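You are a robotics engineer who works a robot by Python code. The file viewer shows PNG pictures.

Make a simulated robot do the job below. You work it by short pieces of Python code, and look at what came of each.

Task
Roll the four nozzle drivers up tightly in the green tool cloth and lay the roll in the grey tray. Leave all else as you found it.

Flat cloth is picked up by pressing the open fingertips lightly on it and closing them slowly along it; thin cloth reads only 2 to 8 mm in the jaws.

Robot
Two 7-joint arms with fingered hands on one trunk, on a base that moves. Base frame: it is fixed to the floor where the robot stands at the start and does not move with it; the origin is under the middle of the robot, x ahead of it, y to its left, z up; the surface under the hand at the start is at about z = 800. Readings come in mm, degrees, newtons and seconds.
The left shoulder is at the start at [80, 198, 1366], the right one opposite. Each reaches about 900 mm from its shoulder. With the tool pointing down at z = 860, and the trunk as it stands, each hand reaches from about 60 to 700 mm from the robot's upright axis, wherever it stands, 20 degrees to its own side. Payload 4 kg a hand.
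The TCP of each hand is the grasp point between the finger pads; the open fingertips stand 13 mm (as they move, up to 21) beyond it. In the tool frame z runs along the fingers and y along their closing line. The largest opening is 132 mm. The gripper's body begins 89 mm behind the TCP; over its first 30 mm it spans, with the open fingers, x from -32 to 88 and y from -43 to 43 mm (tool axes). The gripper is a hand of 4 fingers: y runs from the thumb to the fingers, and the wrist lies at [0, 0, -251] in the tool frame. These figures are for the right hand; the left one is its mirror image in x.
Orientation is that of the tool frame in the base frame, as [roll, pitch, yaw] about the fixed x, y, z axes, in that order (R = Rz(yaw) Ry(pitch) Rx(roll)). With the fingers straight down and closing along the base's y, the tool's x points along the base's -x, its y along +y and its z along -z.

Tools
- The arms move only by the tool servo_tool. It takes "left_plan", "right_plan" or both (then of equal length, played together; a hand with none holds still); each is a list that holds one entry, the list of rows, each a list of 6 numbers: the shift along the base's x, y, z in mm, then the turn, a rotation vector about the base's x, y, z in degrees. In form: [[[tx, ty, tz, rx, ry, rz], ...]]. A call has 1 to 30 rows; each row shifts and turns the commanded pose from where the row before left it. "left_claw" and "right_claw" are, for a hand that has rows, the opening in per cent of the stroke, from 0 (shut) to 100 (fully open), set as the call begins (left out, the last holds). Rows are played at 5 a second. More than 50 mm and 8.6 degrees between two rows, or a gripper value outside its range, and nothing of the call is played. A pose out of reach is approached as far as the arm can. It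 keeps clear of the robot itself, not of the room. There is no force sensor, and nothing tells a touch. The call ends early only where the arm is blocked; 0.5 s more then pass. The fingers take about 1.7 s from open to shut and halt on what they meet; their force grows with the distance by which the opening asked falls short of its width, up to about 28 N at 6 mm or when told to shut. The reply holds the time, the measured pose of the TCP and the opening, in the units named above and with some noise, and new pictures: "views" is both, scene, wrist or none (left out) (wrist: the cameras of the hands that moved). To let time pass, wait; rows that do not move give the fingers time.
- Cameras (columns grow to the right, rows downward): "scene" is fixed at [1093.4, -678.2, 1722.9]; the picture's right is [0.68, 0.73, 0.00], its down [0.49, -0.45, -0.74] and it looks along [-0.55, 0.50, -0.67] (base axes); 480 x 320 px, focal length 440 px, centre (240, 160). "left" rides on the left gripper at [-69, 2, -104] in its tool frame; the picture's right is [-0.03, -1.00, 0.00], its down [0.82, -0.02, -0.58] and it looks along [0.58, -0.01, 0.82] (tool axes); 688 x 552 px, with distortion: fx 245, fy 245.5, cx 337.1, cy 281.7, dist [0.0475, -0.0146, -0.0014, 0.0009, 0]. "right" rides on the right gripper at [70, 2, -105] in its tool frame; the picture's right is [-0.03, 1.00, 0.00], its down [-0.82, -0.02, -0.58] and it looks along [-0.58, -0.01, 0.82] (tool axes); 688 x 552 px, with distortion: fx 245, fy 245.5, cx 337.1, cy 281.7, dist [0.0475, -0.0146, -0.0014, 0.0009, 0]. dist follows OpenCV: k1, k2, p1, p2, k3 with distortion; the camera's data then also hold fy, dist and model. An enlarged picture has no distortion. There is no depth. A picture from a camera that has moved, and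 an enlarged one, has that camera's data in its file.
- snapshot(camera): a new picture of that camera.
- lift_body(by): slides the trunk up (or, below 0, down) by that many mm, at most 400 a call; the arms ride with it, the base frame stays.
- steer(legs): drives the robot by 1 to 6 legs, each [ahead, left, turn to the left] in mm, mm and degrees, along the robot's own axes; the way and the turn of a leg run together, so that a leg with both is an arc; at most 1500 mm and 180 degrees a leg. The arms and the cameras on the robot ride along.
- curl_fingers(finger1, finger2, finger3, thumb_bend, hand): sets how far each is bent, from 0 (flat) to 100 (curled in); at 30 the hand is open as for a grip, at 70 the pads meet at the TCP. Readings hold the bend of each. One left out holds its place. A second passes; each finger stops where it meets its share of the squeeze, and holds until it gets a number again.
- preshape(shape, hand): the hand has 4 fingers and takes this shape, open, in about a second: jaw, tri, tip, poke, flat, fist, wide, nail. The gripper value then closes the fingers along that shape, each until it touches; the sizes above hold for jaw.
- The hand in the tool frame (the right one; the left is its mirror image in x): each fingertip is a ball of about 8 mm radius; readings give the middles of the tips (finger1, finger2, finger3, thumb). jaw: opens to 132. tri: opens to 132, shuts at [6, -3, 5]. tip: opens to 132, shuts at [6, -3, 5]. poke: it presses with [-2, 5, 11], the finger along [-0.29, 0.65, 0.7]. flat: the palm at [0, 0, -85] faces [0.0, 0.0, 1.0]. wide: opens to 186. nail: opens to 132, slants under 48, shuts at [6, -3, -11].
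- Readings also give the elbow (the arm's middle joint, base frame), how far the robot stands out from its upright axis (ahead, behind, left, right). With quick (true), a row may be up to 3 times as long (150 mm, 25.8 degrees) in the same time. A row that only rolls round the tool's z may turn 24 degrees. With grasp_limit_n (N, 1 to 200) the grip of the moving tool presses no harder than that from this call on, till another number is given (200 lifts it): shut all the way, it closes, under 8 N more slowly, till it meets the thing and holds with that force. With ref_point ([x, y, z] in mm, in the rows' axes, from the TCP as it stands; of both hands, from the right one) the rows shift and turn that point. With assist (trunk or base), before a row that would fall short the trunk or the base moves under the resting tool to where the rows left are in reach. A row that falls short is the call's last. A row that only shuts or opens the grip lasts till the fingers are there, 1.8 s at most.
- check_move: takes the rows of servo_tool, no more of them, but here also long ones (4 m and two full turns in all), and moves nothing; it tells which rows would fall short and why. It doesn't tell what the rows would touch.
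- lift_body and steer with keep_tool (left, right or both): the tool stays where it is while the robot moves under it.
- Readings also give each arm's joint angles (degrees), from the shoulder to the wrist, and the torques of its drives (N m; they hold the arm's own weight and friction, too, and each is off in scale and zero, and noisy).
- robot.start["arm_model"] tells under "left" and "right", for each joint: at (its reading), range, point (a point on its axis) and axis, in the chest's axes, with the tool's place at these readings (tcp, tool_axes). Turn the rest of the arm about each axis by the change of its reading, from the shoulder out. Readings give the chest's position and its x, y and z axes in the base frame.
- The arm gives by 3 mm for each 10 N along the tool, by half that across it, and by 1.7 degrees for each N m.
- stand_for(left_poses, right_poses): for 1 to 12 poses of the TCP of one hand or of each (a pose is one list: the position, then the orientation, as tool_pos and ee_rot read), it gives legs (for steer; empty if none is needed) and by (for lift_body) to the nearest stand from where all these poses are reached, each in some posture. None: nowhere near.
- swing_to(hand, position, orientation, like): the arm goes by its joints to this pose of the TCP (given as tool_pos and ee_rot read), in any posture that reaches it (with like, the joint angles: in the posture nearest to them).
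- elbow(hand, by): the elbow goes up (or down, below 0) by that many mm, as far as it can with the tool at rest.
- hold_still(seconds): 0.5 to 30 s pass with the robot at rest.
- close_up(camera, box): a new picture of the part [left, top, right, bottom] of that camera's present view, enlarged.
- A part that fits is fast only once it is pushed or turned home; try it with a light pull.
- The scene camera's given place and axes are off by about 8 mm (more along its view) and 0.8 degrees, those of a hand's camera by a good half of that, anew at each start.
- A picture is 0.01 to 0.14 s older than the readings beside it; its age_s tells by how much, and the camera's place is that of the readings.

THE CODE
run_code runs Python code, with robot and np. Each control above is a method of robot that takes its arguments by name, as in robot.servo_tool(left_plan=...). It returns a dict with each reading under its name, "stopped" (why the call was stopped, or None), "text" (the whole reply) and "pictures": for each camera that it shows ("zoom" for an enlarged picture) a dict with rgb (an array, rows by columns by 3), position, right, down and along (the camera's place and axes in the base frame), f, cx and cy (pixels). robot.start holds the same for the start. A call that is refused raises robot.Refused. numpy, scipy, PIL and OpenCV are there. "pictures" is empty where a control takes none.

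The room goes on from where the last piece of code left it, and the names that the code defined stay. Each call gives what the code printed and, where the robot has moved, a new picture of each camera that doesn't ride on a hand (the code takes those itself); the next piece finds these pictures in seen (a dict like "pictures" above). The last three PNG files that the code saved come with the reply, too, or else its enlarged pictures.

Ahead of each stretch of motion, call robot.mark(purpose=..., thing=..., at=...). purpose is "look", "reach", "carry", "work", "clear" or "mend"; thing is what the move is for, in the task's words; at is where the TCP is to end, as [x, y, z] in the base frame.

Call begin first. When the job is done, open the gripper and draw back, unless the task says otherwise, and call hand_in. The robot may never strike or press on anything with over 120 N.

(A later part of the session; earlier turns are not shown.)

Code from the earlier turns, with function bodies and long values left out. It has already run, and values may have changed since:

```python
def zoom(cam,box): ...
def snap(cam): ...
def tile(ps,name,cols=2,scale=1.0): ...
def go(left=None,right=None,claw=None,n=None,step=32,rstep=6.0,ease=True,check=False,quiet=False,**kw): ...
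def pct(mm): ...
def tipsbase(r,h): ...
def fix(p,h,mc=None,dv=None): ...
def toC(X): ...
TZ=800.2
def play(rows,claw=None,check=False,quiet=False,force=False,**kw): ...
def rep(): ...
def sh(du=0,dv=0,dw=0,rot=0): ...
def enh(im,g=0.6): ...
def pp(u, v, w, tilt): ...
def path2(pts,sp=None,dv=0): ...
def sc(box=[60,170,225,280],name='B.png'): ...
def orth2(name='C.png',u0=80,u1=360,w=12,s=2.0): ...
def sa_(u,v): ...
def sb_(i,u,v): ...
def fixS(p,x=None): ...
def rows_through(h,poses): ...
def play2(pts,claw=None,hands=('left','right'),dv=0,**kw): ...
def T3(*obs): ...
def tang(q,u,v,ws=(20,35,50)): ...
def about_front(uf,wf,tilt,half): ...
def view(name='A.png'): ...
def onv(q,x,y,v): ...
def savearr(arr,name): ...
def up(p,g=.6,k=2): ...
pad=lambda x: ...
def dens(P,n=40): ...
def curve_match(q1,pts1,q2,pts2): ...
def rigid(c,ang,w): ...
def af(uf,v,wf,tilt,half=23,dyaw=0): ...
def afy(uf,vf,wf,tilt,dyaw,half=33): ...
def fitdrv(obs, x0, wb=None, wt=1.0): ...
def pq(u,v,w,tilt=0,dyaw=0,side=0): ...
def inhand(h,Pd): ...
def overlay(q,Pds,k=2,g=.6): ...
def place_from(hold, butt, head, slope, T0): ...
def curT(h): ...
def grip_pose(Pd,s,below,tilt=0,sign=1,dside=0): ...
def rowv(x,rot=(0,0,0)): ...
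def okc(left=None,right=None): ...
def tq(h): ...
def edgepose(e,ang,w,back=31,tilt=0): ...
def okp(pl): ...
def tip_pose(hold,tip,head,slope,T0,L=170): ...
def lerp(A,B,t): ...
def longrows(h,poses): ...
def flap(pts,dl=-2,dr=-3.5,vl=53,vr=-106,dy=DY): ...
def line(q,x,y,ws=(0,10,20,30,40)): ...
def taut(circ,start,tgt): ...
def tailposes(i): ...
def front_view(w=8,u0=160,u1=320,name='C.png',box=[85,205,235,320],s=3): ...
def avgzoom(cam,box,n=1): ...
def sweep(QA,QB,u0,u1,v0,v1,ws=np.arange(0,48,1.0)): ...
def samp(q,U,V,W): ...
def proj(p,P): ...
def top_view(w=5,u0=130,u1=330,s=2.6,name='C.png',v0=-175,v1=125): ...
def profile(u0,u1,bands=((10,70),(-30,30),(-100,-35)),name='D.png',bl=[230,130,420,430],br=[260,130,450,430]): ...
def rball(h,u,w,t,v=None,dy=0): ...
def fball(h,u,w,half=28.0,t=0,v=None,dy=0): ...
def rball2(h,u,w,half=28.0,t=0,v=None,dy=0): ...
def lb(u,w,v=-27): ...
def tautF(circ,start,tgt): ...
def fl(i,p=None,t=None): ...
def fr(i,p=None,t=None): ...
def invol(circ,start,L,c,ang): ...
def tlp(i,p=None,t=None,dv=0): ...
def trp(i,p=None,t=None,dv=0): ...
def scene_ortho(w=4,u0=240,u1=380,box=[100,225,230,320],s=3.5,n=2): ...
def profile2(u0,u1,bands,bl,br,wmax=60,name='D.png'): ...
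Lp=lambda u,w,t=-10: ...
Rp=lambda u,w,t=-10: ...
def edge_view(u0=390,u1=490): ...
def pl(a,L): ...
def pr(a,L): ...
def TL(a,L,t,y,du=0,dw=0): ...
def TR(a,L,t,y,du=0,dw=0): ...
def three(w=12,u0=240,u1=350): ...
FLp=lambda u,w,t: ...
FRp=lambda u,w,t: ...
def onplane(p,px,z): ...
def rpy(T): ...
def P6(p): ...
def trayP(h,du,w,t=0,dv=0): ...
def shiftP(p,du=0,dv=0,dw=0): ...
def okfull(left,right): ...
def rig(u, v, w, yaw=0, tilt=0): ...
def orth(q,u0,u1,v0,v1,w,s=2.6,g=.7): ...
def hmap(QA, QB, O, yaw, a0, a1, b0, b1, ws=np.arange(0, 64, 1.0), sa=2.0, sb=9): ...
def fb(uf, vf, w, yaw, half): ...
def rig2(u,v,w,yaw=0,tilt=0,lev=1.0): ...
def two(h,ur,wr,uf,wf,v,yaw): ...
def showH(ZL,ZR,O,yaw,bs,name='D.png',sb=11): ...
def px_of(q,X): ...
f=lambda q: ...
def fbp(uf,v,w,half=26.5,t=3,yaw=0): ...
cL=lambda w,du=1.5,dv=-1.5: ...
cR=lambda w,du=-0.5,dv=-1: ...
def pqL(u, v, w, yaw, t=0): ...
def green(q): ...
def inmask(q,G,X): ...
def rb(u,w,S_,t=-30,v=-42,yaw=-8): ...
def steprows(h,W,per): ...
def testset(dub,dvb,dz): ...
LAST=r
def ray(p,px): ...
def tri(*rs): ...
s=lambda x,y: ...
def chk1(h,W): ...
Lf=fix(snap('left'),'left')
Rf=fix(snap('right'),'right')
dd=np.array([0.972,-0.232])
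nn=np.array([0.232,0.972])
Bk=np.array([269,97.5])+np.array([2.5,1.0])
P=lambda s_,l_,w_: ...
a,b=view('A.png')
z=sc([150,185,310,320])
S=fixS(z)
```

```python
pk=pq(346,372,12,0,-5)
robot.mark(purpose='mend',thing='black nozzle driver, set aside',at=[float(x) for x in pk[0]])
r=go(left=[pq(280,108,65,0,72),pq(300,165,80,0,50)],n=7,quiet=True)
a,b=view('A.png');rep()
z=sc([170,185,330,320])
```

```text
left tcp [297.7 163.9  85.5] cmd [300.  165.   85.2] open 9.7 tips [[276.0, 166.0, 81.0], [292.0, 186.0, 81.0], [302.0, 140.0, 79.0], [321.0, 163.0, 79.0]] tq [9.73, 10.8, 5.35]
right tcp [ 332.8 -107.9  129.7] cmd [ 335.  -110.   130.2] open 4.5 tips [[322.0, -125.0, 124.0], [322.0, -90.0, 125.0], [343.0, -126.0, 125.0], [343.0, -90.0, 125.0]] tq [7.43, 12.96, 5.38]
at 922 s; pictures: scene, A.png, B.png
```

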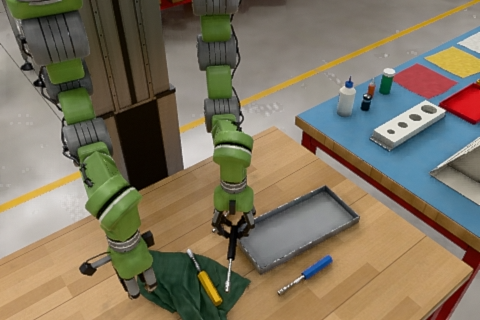

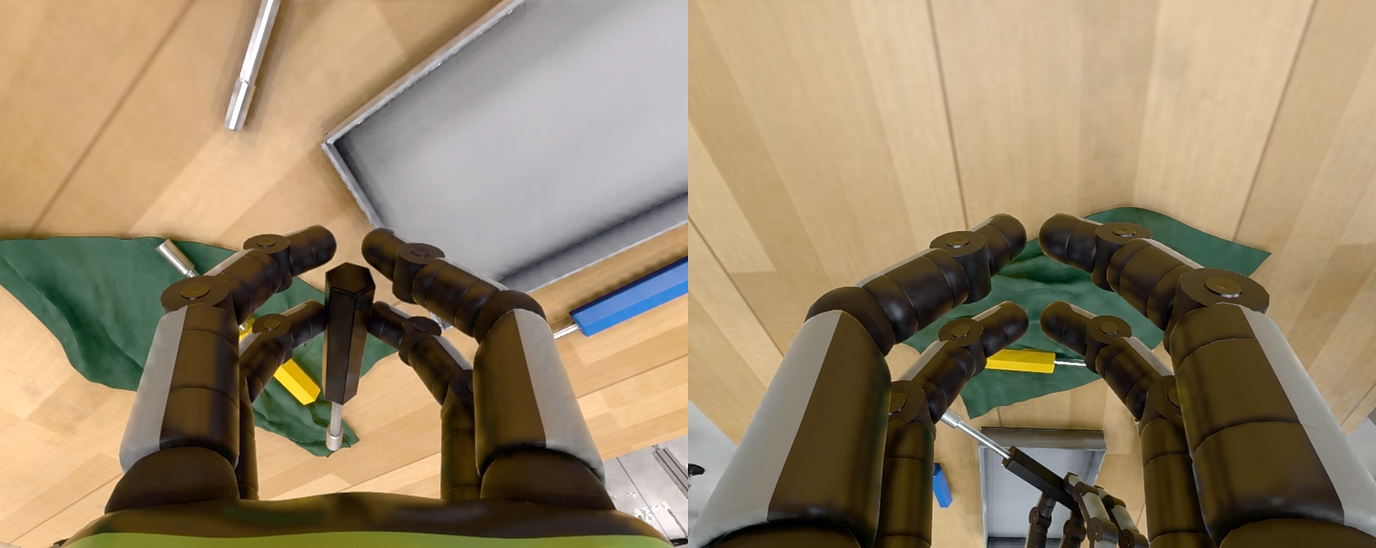

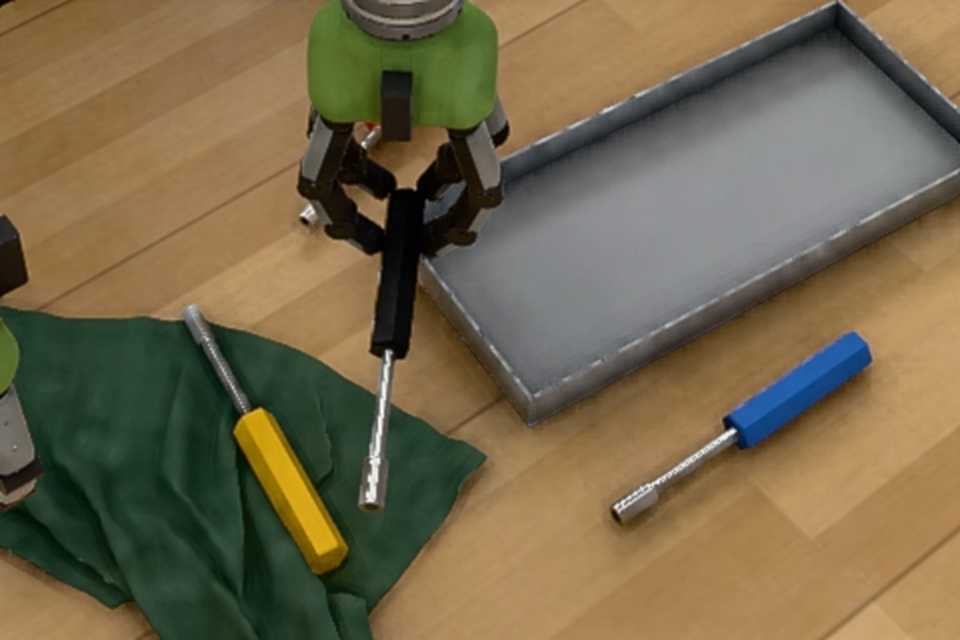

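```python
r=go(left=[pq(325,270,82,0,18),pq(344,365,72,0,-3),pq(346,372,35,0,-5),pk],n=15,quiet=True)
rep()
r=play({'left':[sh()]*5},claw={'left':pct(31)},quiet=True)
a,b=view('A.png');rep()
z=sc([170,165,370,300])
```

```text
left tcp [343.8 371.1  18.4] cmd [346.  372.   17.2] open 9.8 tips [[328.0, 354.0, 14.0], [333.0, 390.0, 14.0], [357.0, 352.0, 14.0], [358.0, 389.0, 14.0]] tq [7.49, 10.22, 5.16]
right tcp [ 332.8 -107.7  129.7] cmd [ 335.  -110.   130.2] open 4.5 tips [[322.0, -125.0, 124.0], [322.0, -89.0, 125.0], [343.0, -126.0, 125.0], [343.0, -90.0, 125.0]] tq [8.06, 12.21, 4.76]
left tcp [343.9 370.   18. ] cmd [346.  372.   17.2] open 28.1 tips [[322.0, 390.0, 13.0], [325.0, 353.0, 13.0], [359.0, 351.0, 14.0], [368.0, 386.0, 13.0]] tq [8.78, 10.76, 5.94]
right tcp [ 332.3 -109.1  129.3] cmd [ 335.  -110.   130.2] open 4.5 tips [[321.0, -127.0, 124.0], [322.0, -91.0, 125.0], [343.0, -127.0, 125.0], [342.0, -91.0, 125.0]] tq [7.54, 13.07, 5.38]
at 927 s; pictures: scene, A.png, B.png
```

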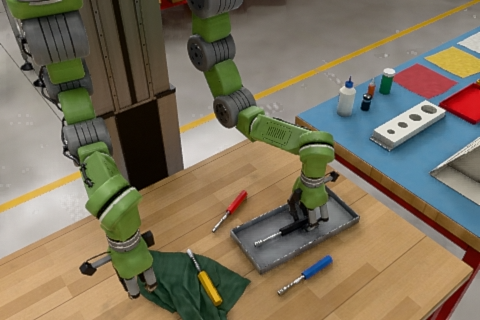

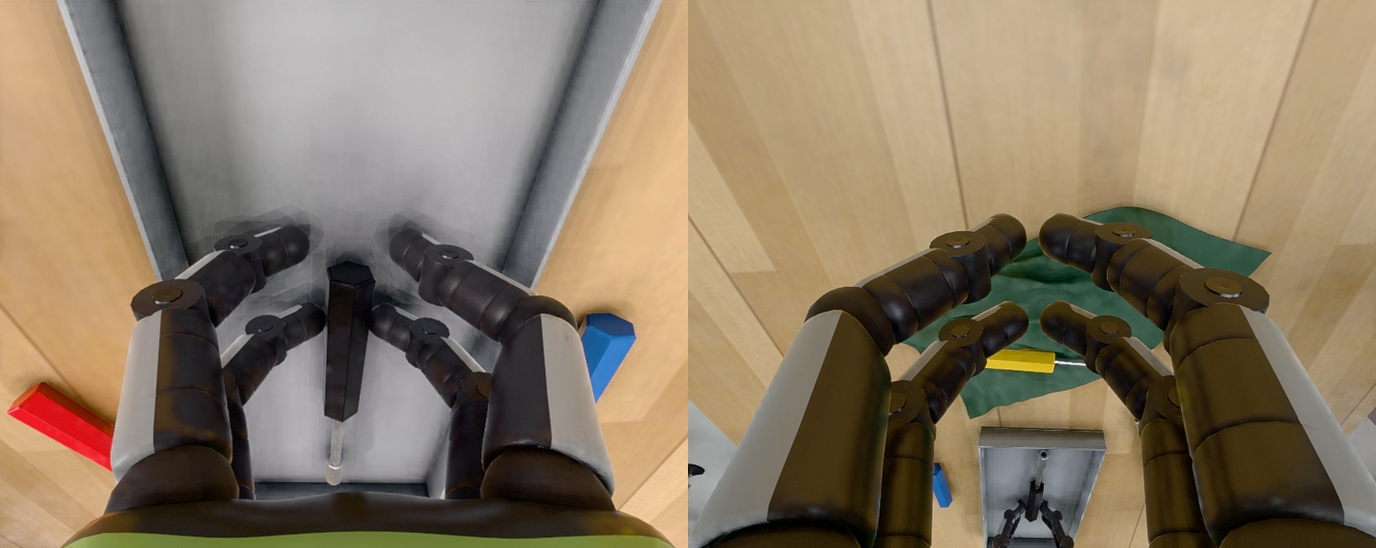

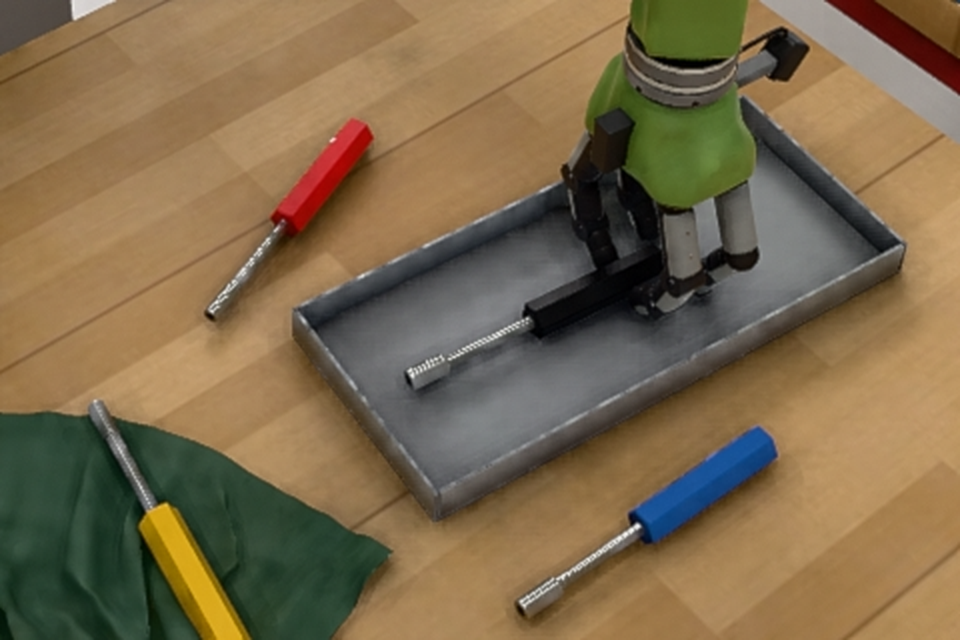

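```python
r=play({'left':[sh()]*3},claw={'left':pct(38)},quiet=True)
rep()
t=toC(tipsbase(LAST,'left'));t=t[np.argsort(t[:,1])];gap=np.linalg.norm(t[0]-t[1])-16;print(gap)
if gap>25:
    robot.mark(purpose='mend',thing='yellow nozzle driver, take off the bunched cloth',at=[float(x) for x in pq(348,55,10,0,85)[0]])
    r=go(left=[pq(346,370,50,0,-5),pq(345,290,85,0,15),pq(345,130,85,0,62),pq(348,62,58,0,84)],right=[pq(330,-135,125,0,0)],claw={'left':pct(31)},n=20,quiet=True)
a,b=view('A.png')
Lf=fix(snap('left'),'left');Rf=fix(snap('right'),'right')
savearr(np.hstack([orth(q,200,450,0,150,11,3.2) for q in (Lf,Rf)]),'C.png')
rep()
```

```text
left tcp [343.9 370.   18.1] cmd [346.  372.   17.2] open 37.7 tips [[315.0, 354.0, 13.0], [319.0, 390.0, 12.0], [369.0, 350.0, 13.0], [372.0, 386.0, 14.0]] tq [8.89, 10.9, 5.5]
right tcp [ 332.3 -109.2  129.3] cmd [ 335.  -110.   130.2] open 4.5 tips [[322.0, -127.0, 124.0], [322.0, -91.0, 125.0], [343.0, -127.0, 125.0], [342.0, -91.0, 125.0]] tq [7.37, 12.86, 5.12]
38.20784076127726
left tcp [346.8  61.5  65.7] cmd [348.   62.   63.2] open 29.7 tips [[327.0, 40.0, 61.0], [332.0, 87.0, 60.0], [362.0, 36.0, 61.0], [368.0, 84.0, 60.0]] tq [14.42, 11.48, 5.3]
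right tcp [ 329.2 -133.   130. ] cmd [ 330.  -135.   130.2] open 4.5 tips [[318.0, -151.0, 125.0], [319.0, -115.0, 125.0], [340.0, -151.0, 125.0], [339.0, -115.0, 125.0]] tq [7.6, 13.12, 5.08]
at 933 s; pictures: scene, A.png, C.png
```

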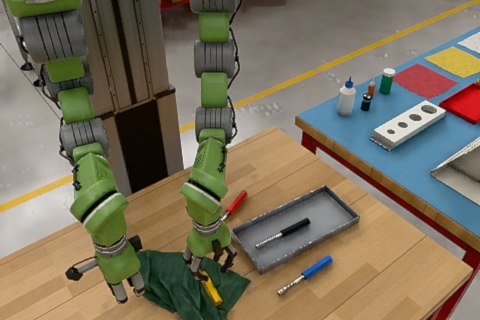

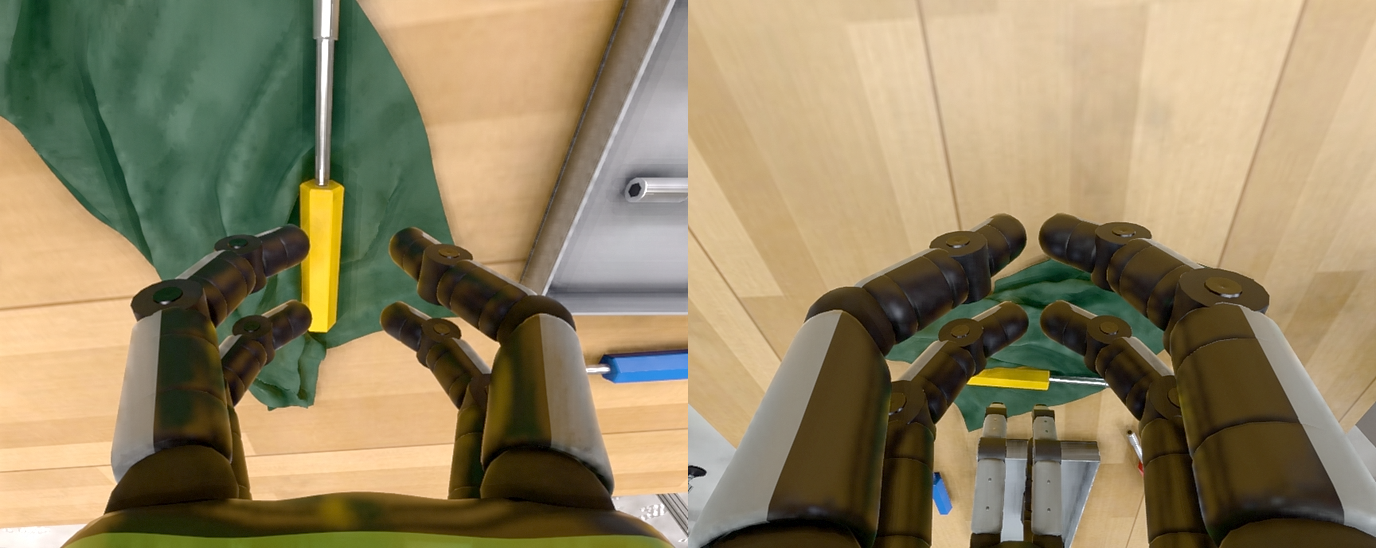

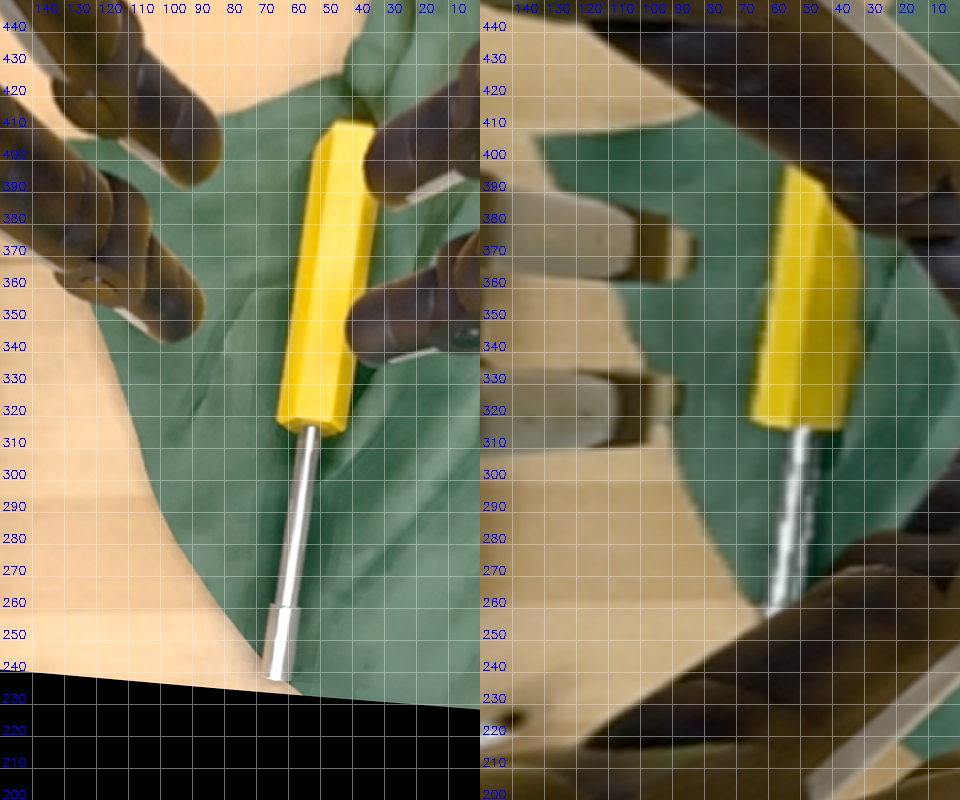

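```python
gl=pq(348,50,9.2,0,83)
r=go(left=[pq(348,50.5,32,0,83),gl],claw={'left':pct(28)},n=6,quiet=True)
rep()
r=play({'left':[sh()]*4},claw={'left':pct(12)},quiet=True,grasp_limit_n=15)
rep()
r=go(left=[pq(348,53,34,0,81)],n=4,quiet=True)
a,b=view('A.png');rep()
z=sc([150,215,290,320])
```

```text
left tcp [347.   49.1  16.2] cmd [348.   50.   14.4] open 26.3 tips [[326.0, 30.0, 11.0], [331.0, 73.0, 10.0], [363.0, 26.0, 12.0], [367.0, 69.0, 11.0]] tq [13.18, 11.01, 5.07]
right tcp [ 328.8 -133.2  130.4] cmd [ 330.  -135.   130.2] open 4.5 tips [[318.0, -151.0, 125.0], [318.0, -115.0, 126.0], [339.0, -151.0, 126.0], [339.0, -115.0, 126.0]] tq [8.02, 12.54, 4.99]
left tcp [346.5  49.5  15.4] cmd [348.   50.   14.4] open 16.7 tips [[327.0, 35.0, 11.0], [330.0, 66.0, 10.0], [363.0, 31.0, 11.0], [366.0, 62.0, 11.0]] tq [14.27, 10.85, 5.31]
right tcp [ 329.  -133.2  130.2] cmd [ 330.  -135.   130.2] open 4.5 tips [[318.0, -151.0, 125.0], [319.0, -115.0, 126.0], [340.0, -152.0, 126.0], [339.0, -115.0, 125.0]] tq [7.08, 13.17, 5.6]
left tcp [344.1  51.8  38.6] cmd [348.   53.   39.2] open 16.6 tips [[324.0, 38.0, 35.0], [328.0, 69.0, 33.0], [360.0, 33.0, 34.0], [364.0, 63.0, 35.0]] tq [15.31, 11.75, 5.22]
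right tcp [ 329.  -133.2  130.2] cmd [ 330.  -135.   130.2] open 4.5 tips [[318.0, -151.0, 125.0], [319.0, -115.0, 126.0], [340.0, -152.0, 126.0], [339.0, -115.0, 125.0]] tq [7.44, 12.52, 5.33]
at 937 s; pictures: scene, A.png, B.png
```

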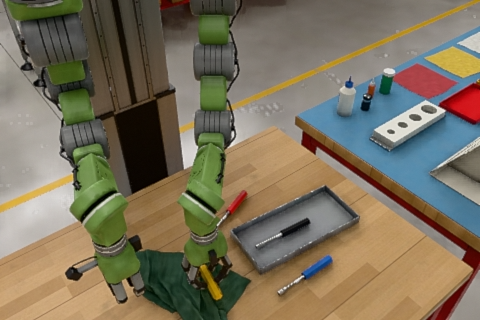

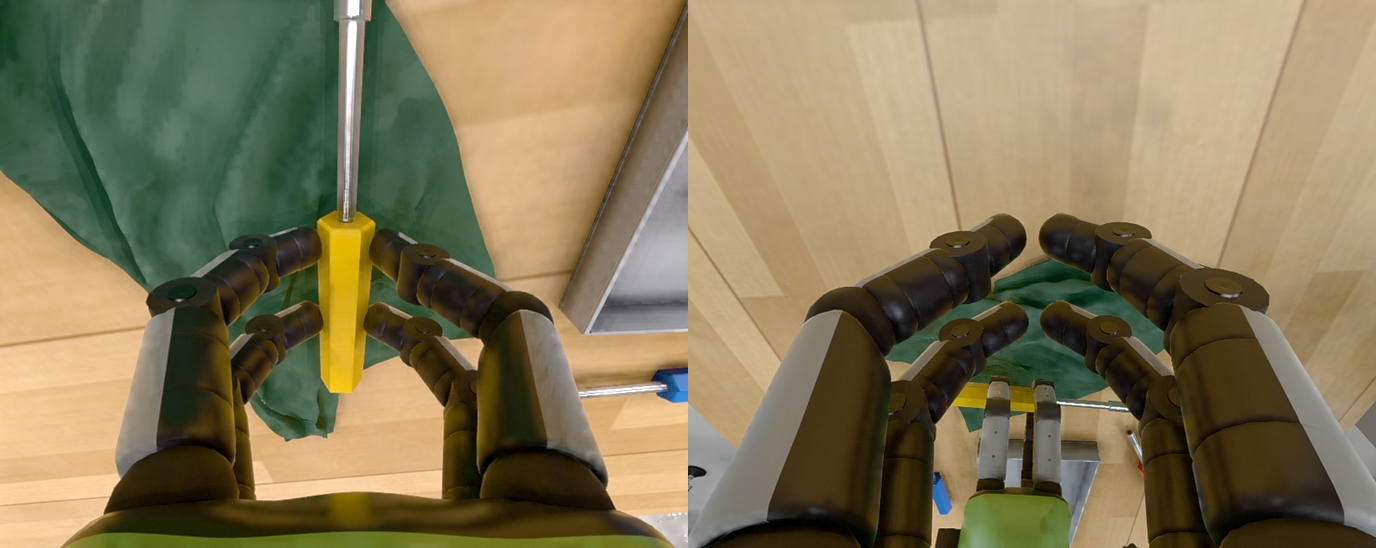

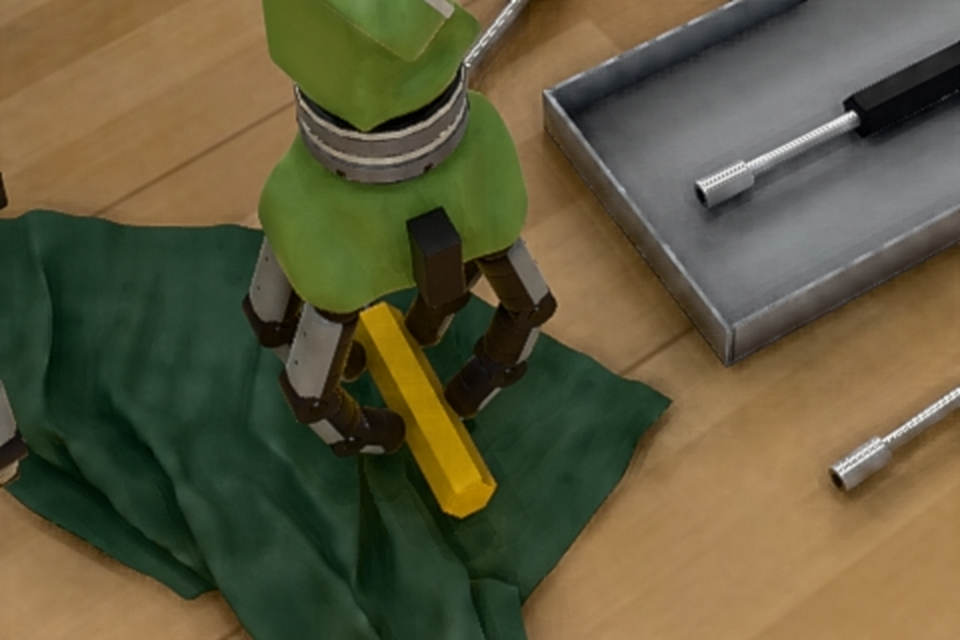

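```python
pk=pq(521,250,8.3,0,0)
robot.mark(purpose='mend',thing='yellow nozzle driver, set aside',at=[float(x) for x in pk[0]])
r=go(left=[pq(375,85,52,0,68),pq(450,160,54,0,35),pq(515,240,48,0,4),pq(521,250,24,0,0),pk],n=20,quiet=True)
rep()
r=play({'left':[sh()]*5},claw={'left':pct(36)},quiet=True)
t=toC(tipsbase(LAST,'left'));t=t[np.argsort(t[:,1])];print(np.linalg.norm(t[0]-t[1])-16,np.linalg.norm(t[2]-t[3])-16)
a,b=view('A.png')
Rf=fix(snap('right'),'right');S=fixS(avgzoom('scene',[115,215,275,320],2))
savearr(np.hstack([orth(q,110,510,-130,170,2,2.2) for q in (Rf,S)]),'C.png')
rep()
```

```text
left tcp [518.8 249.2  15.9] cmd [521.  250.   13.5] open 16.5 tips [[502.0, 230.0, 11.0], [502.0, 267.0, 12.0], [533.0, 231.0, 12.0], [533.0, 268.0, 11.0]] tq [18.34, 13.01, 6.27]
right tcp [ 329.2 -132.8  130.3] cmd [ 330.  -135.   130.2] open 4.5 tips [[318.0, -150.0, 125.0], [319.0, -115.0, 126.0], [340.0, -151.0, 126.0], [339.0, -115.0, 126.0]] tq [6.91, 12.91, 5.23]
35.91175204132489 35.70396503170719
left tcp [518.6 249.2  16.1] cmd [521.  250.   13.5] open 35.5 tips [[492.0, 231.0, 11.0], [492.0, 267.0, 11.0], [544.0, 230.0, 11.0], [544.0, 267.0, 11.0]] tq [18.01, 12.03, 5.84]
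right tcp [ 329.  -132.8  130.3] cmd [ 330.  -135.   130.2] open 4.5 tips [[318.0, -150.0, 125.0], [319.0, -115.0, 126.0], [340.0, -151.0, 126.0], [339.0, -115.0, 126.0]] tq [7.62, 13.21, 4.95]
at 944 s; pictures: scene, A.png, C.png
```

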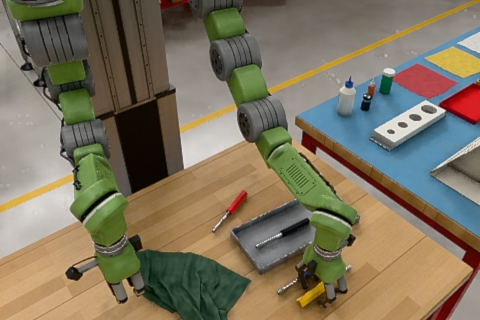

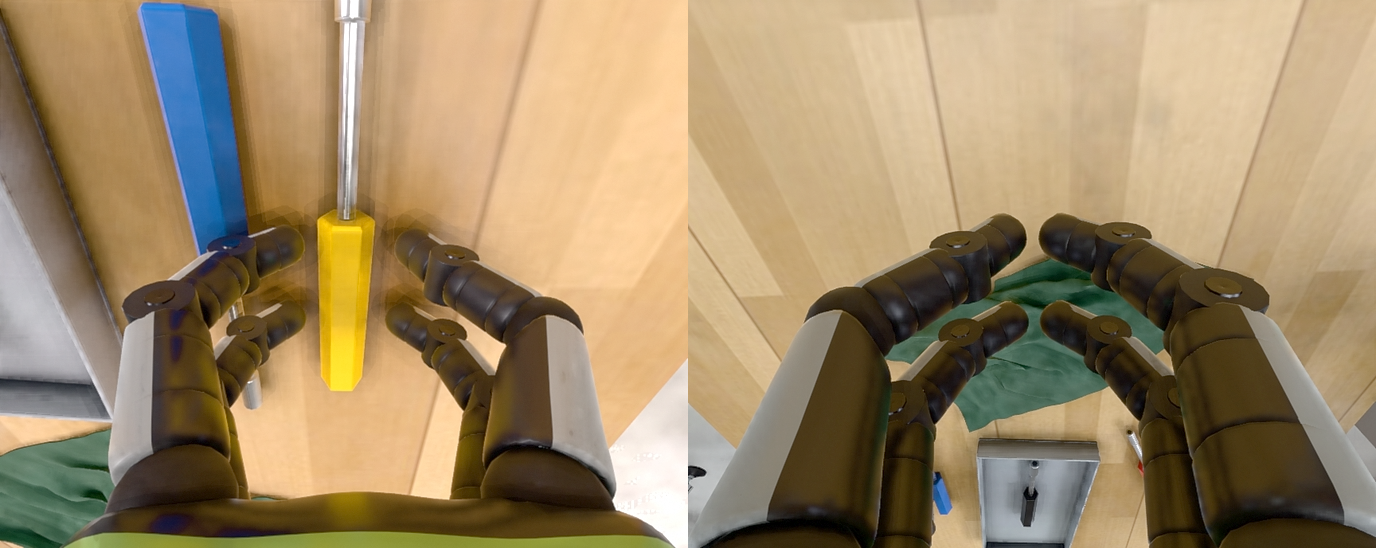

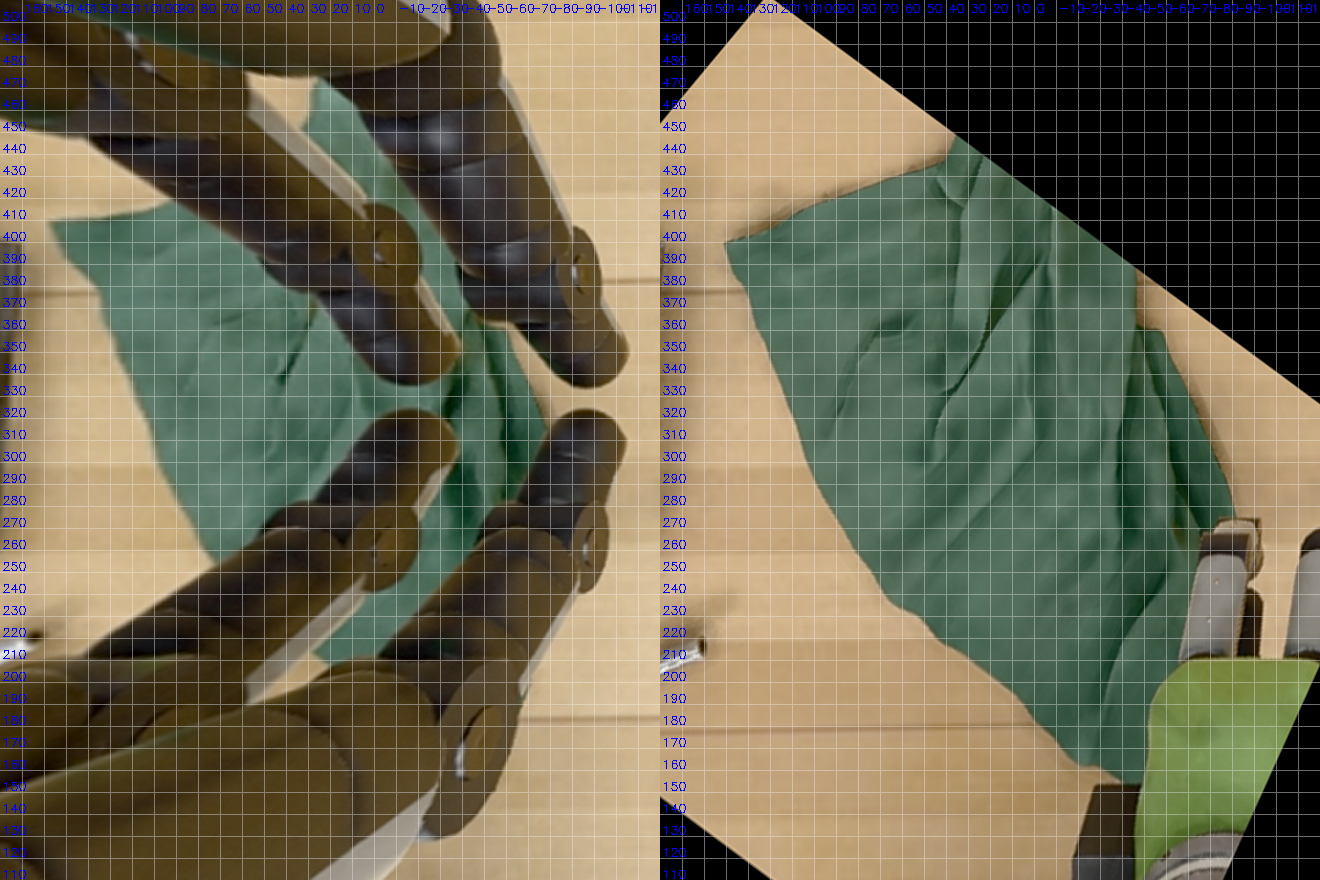

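```python
robot.mark(purpose='mend',thing='green tool cloth, far corners',at=[float(x) for x in pq(390,108,8,0,22)[0]])
r=go(left=[pq(520,248,50,0,0),pq(450,175,70,0,12),pq(392,118,55,0,22)],right=[pq(400,-75,100,0,5),pq(468,-22,62,0,10)],claw={'left':pct(32),'right':pct(30)},n=13,quiet=True)
a,b=view('A.png')
Lf=fix(snap('left'),'left');Rf=fix(snap('right'),'right')
savearr(np.vstack([orth(q,350,520,-70,170,2,3.6) for q in (Lf,Rf)]),'C.png')
rep()
for t in (0,-15,-30):
    print(t,okc(left=[pq(440,115,150,t/2,10),pq(485,105,330,t,0)],right=[pq(480,-70,150,t/2,5),pq(485,-105,330,t,0)]),'|',
          okc(left=[pq(440,115,150,t/2,10),pq(485,105,330,t,0),pq(320,105,170,0,0),pq(168,105,12,0,0)],right=[pq(480,-70,150,t/2,5),pq(485,-105,330,t,0),pq(320,-105,170,0,0),pq(168,-105,12,0,0)]))
```

```text
left tcp [389.5 116.7  62.1] cmd [392.  118.   60.2] open 32.0 tips [[362.0, 125.0, 57.0], [373.0, 91.0, 57.0], [405.0, 142.0, 57.0], [419.0, 108.0, 57.0]] tq [14.01, 11.55, 4.9]
right tcp [467.7 -20.1  67.3] cmd [468.  -22.   67.2] open 30.1 tips [[442.0, -6.0, 62.0], [448.0, -42.0, 62.0], [494.0, -34.0, 62.0], [487.0, 2.0, 63.0]] tq [14.58, 12.83, 5.78]
0 ok | right hand would fall short: row 17 (row 17: joint 3, 6 at its end (1 is at the shoulder); short by 40.0 mm and 0.0 degrees; anoth
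-15 ok | ok
-30 ok | ok
at 947 s; pictures: scene, A.png, C.png
```

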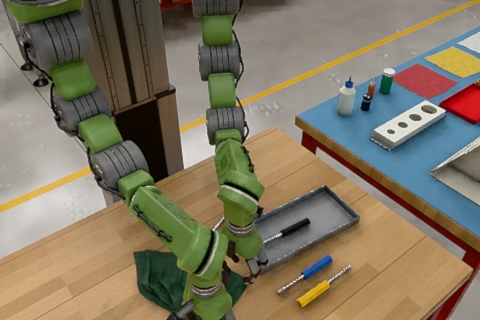

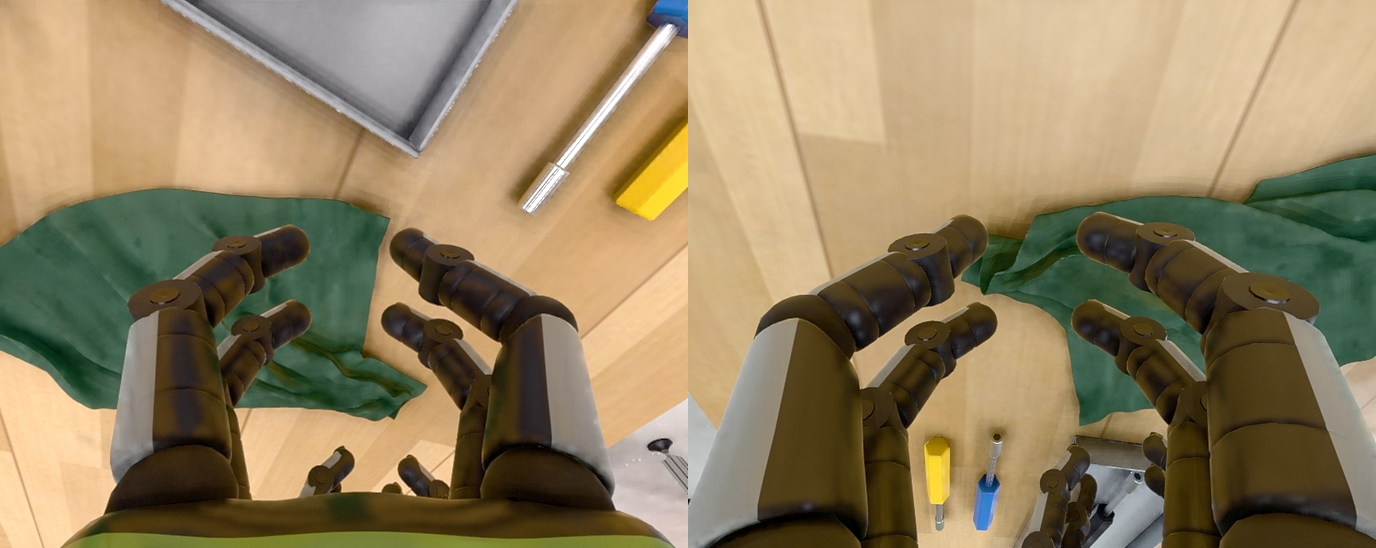

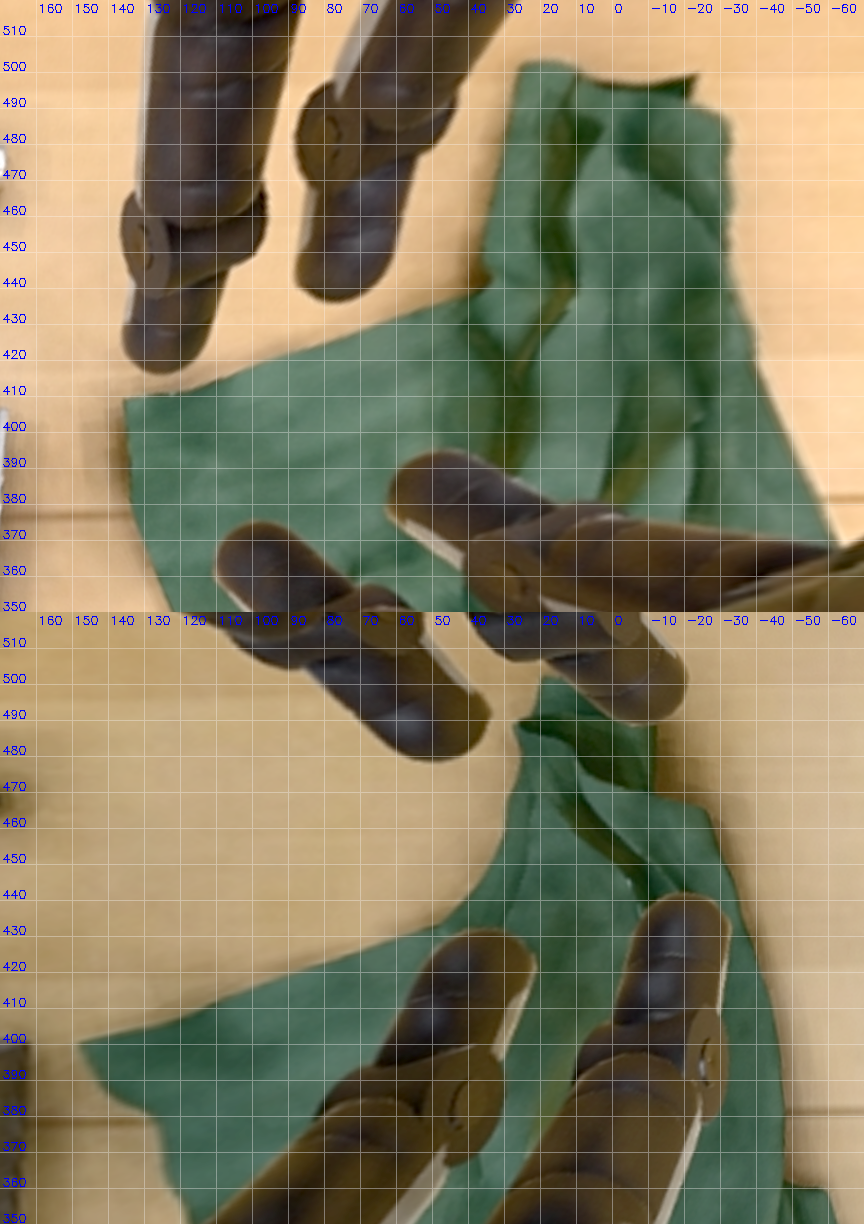

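```python
zl=fix(avgzoom('left',[310,320,430,416],3),'left')
zr=fix(avgzoom('right',[270,205,390,301],3),'right')
tile([enh(zl['rgb'].clip(0,255),.6).astype(np.uint8),enh(zr['rgb'].clip(0,255),.6).astype(np.uint8)],'A.png')
```

```text
at 947 s; pictures: A.png
```

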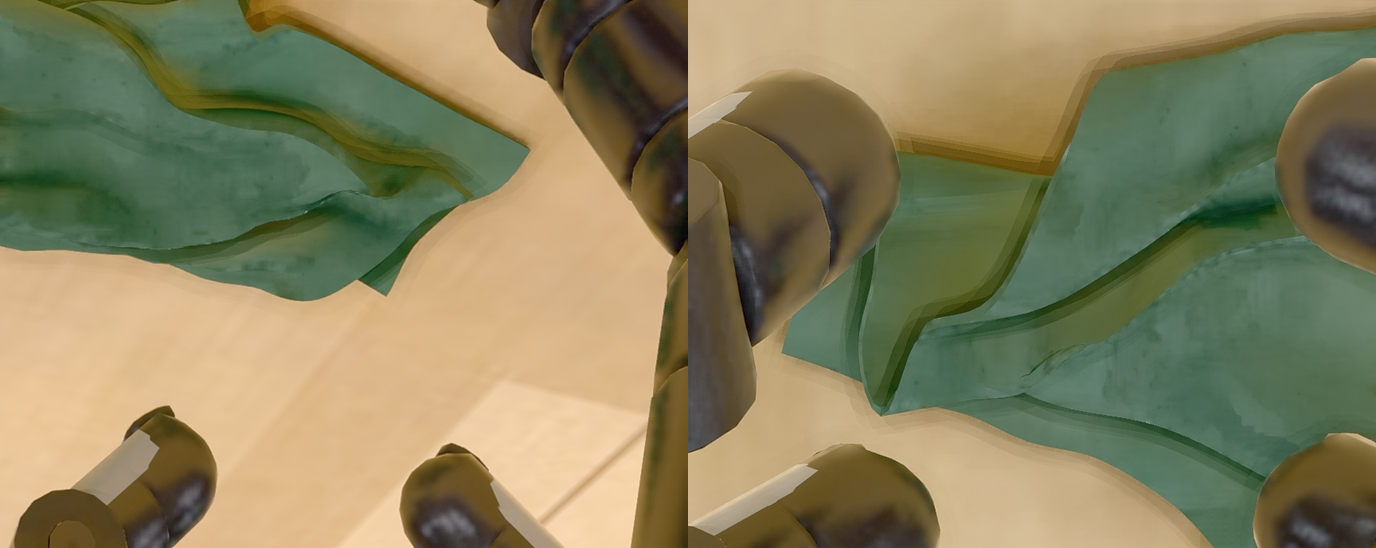

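```python
gl=pq(389.5,106,6.0,0,19);gr=pq(476.5,1,7.0,0,0)
r=go(left=[pq(390,107,28,0,19),gl],right=[pq(476,0,32,0,2),gr],claw={'left':pct(31),'right':pct(29)},n=6,quiet=True)
rep()
r=play({'left':[sh()]*7,'right':[sh()]*7},claw={'left':0,'right':0},quiet=True,grasp_limit_n=14)
rep()
r=go(left=[pq(392,107,35,0,17)],right=[pq(474,-8,35,0,0)],n=4,quiet=True)
a,b=view('A.png');rep()
```

```text
left tcp [387.1 104.7  15.3] cmd [389.5 106.   11.2] open 31.9 tips [[358.0, 114.0, 9.0], [369.0, 80.0, 10.0], [404.0, 130.0, 10.0], [416.0, 94.0, 10.0]] tq [13.0, 9.61, 4.28]
right tcp [474.8   4.1  14.2] cmd [476.5   1.   12.2] open 29.9 tips [[454.0, -15.0, 9.0], [454.0, 22.0, 9.0], [498.0, -14.0, 9.0], [497.0, 23.0, 9.0]] tq [11.24, 8.97, 3.06]
left tcp [387.4 106.8  17.5] cmd [389.5 106.   11.2] open 0.1 tips [[373.0, 120.0, 11.0], [386.0, 88.0, 11.0], [387.0, 126.0, 10.0], [401.0, 92.0, 11.0]] tq [11.03, 8.39, 2.93]
right tcp [475.4   4.2  16.2] cmd [476.5   1.   12.2] open 0.2 tips [[465.0, -14.0, 10.0], [466.0, 22.0, 11.0], [482.0, -15.0, 10.0], [481.0, 22.0, 10.0]] tq [9.43, 7.83, 2.55]
left tcp [392.  106.7  40.6] cmd [392.  107.   40.2] open 0.1 tips [[378.0, 122.0, 34.0], [392.0, 88.0, 33.0], [389.0, 124.0, 35.0], [406.0, 91.0, 33.0]] tq [14.66, 11.43, 5.33]
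right tcp [472.   -6.2  37.9] cmd [474.   -8.   40.2] open 0.2 tips [[463.0, -25.0, 32.0], [473.0, 12.0, 34.0], [465.0, 12.0, 33.0], [475.0, -25.0, 33.0]] tq [14.2, 13.22, 5.87]
at 953 s; pictures: scene, A.png
```

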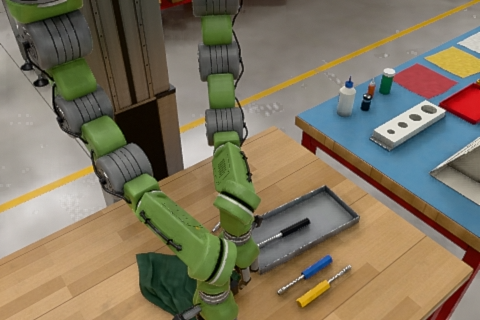

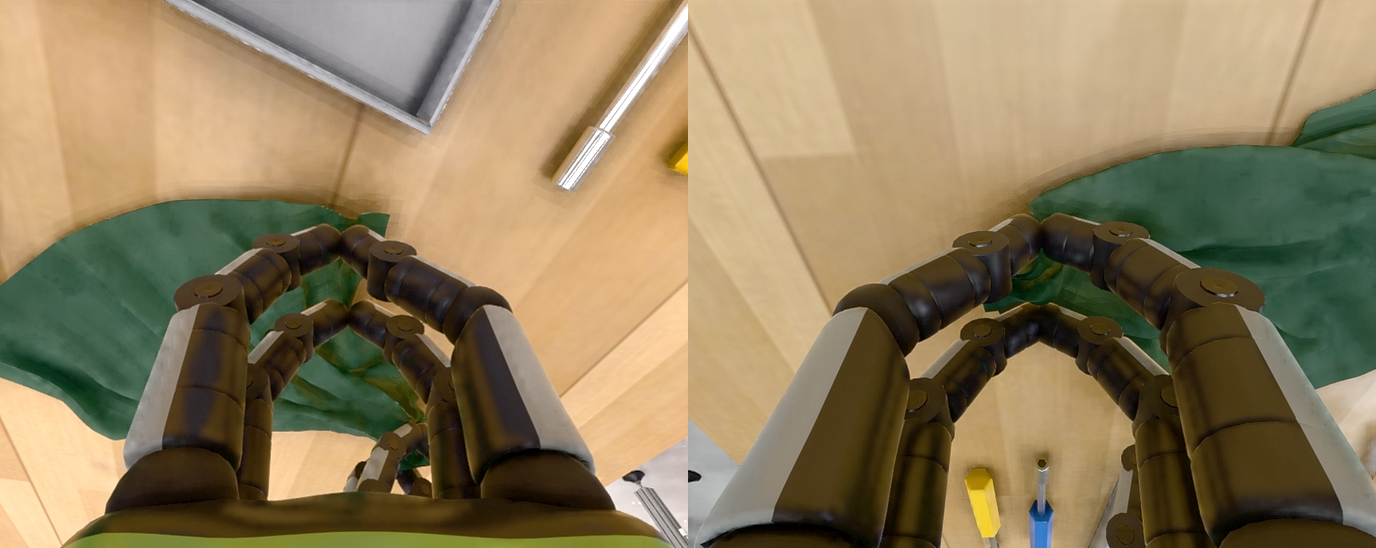

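```python
zl=fix(avgzoom('left',[270,190,430,400],2),'left')
zr=fix(avgzoom('right',[260,190,420,400],2),'right')
tile([enh(zl['rgb'].clip(0,255),.6).astype(np.uint8),enh(zr['rgb'].clip(0,255),.6).astype(np.uint8)],'A.png')
z=sc([180,255,290,320])
```

```text
at 959 s; pictures: A.png, B.png
```

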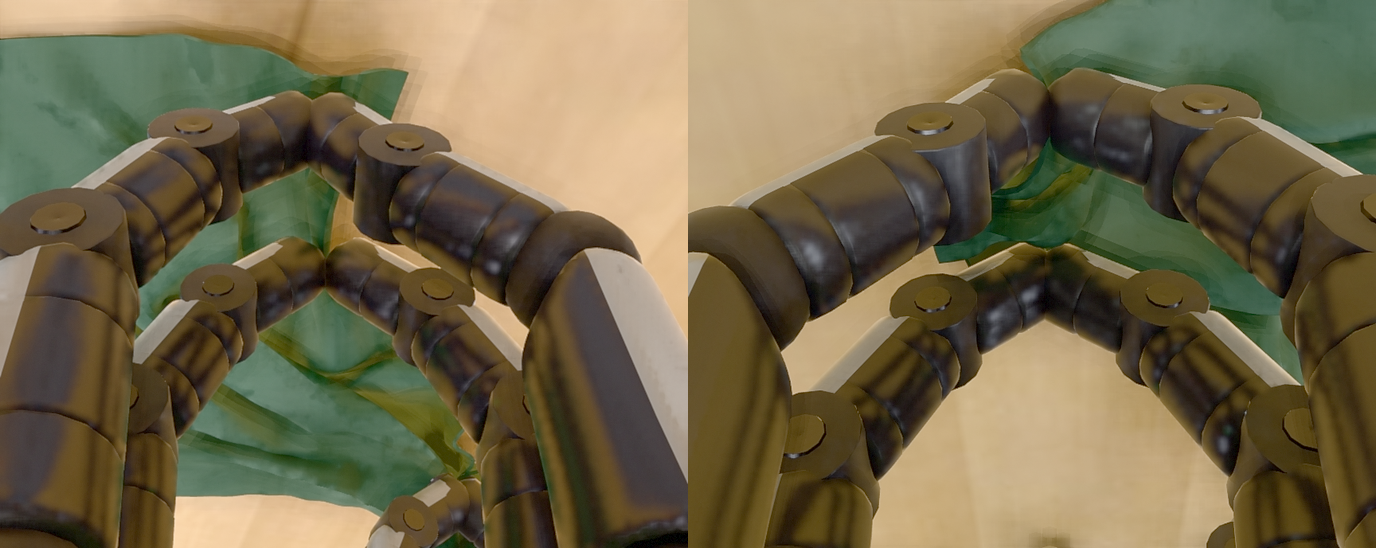

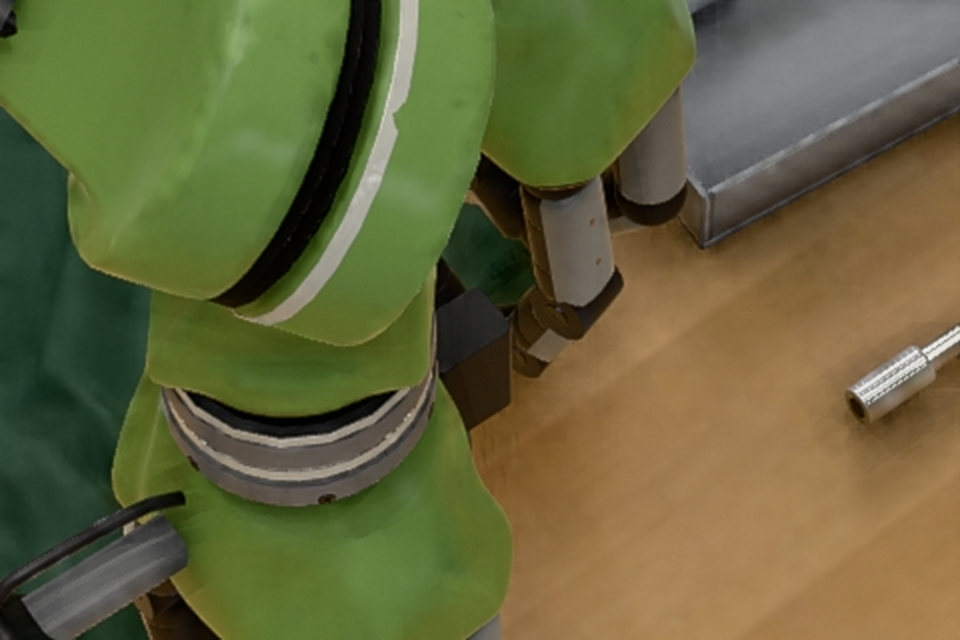

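```python
Lf=fix(snap('left'),'left');Rf=fix(snap('right'),'right')
savearr(np.vstack([orth(q,350,520,-70,170,2,3.6) for q in (Lf,Rf)]),'C.png')
a=zoom('left',[250,330,480,470]);b=zoom('right',[380,300,560,470]);tile([enh(a['rgb'],.6).astype(np.uint8),enh(b['rgb'],.6).astype(np.uint8)],'A.png')
```

```text
at 964 s; pictures: C.png, A.png
```

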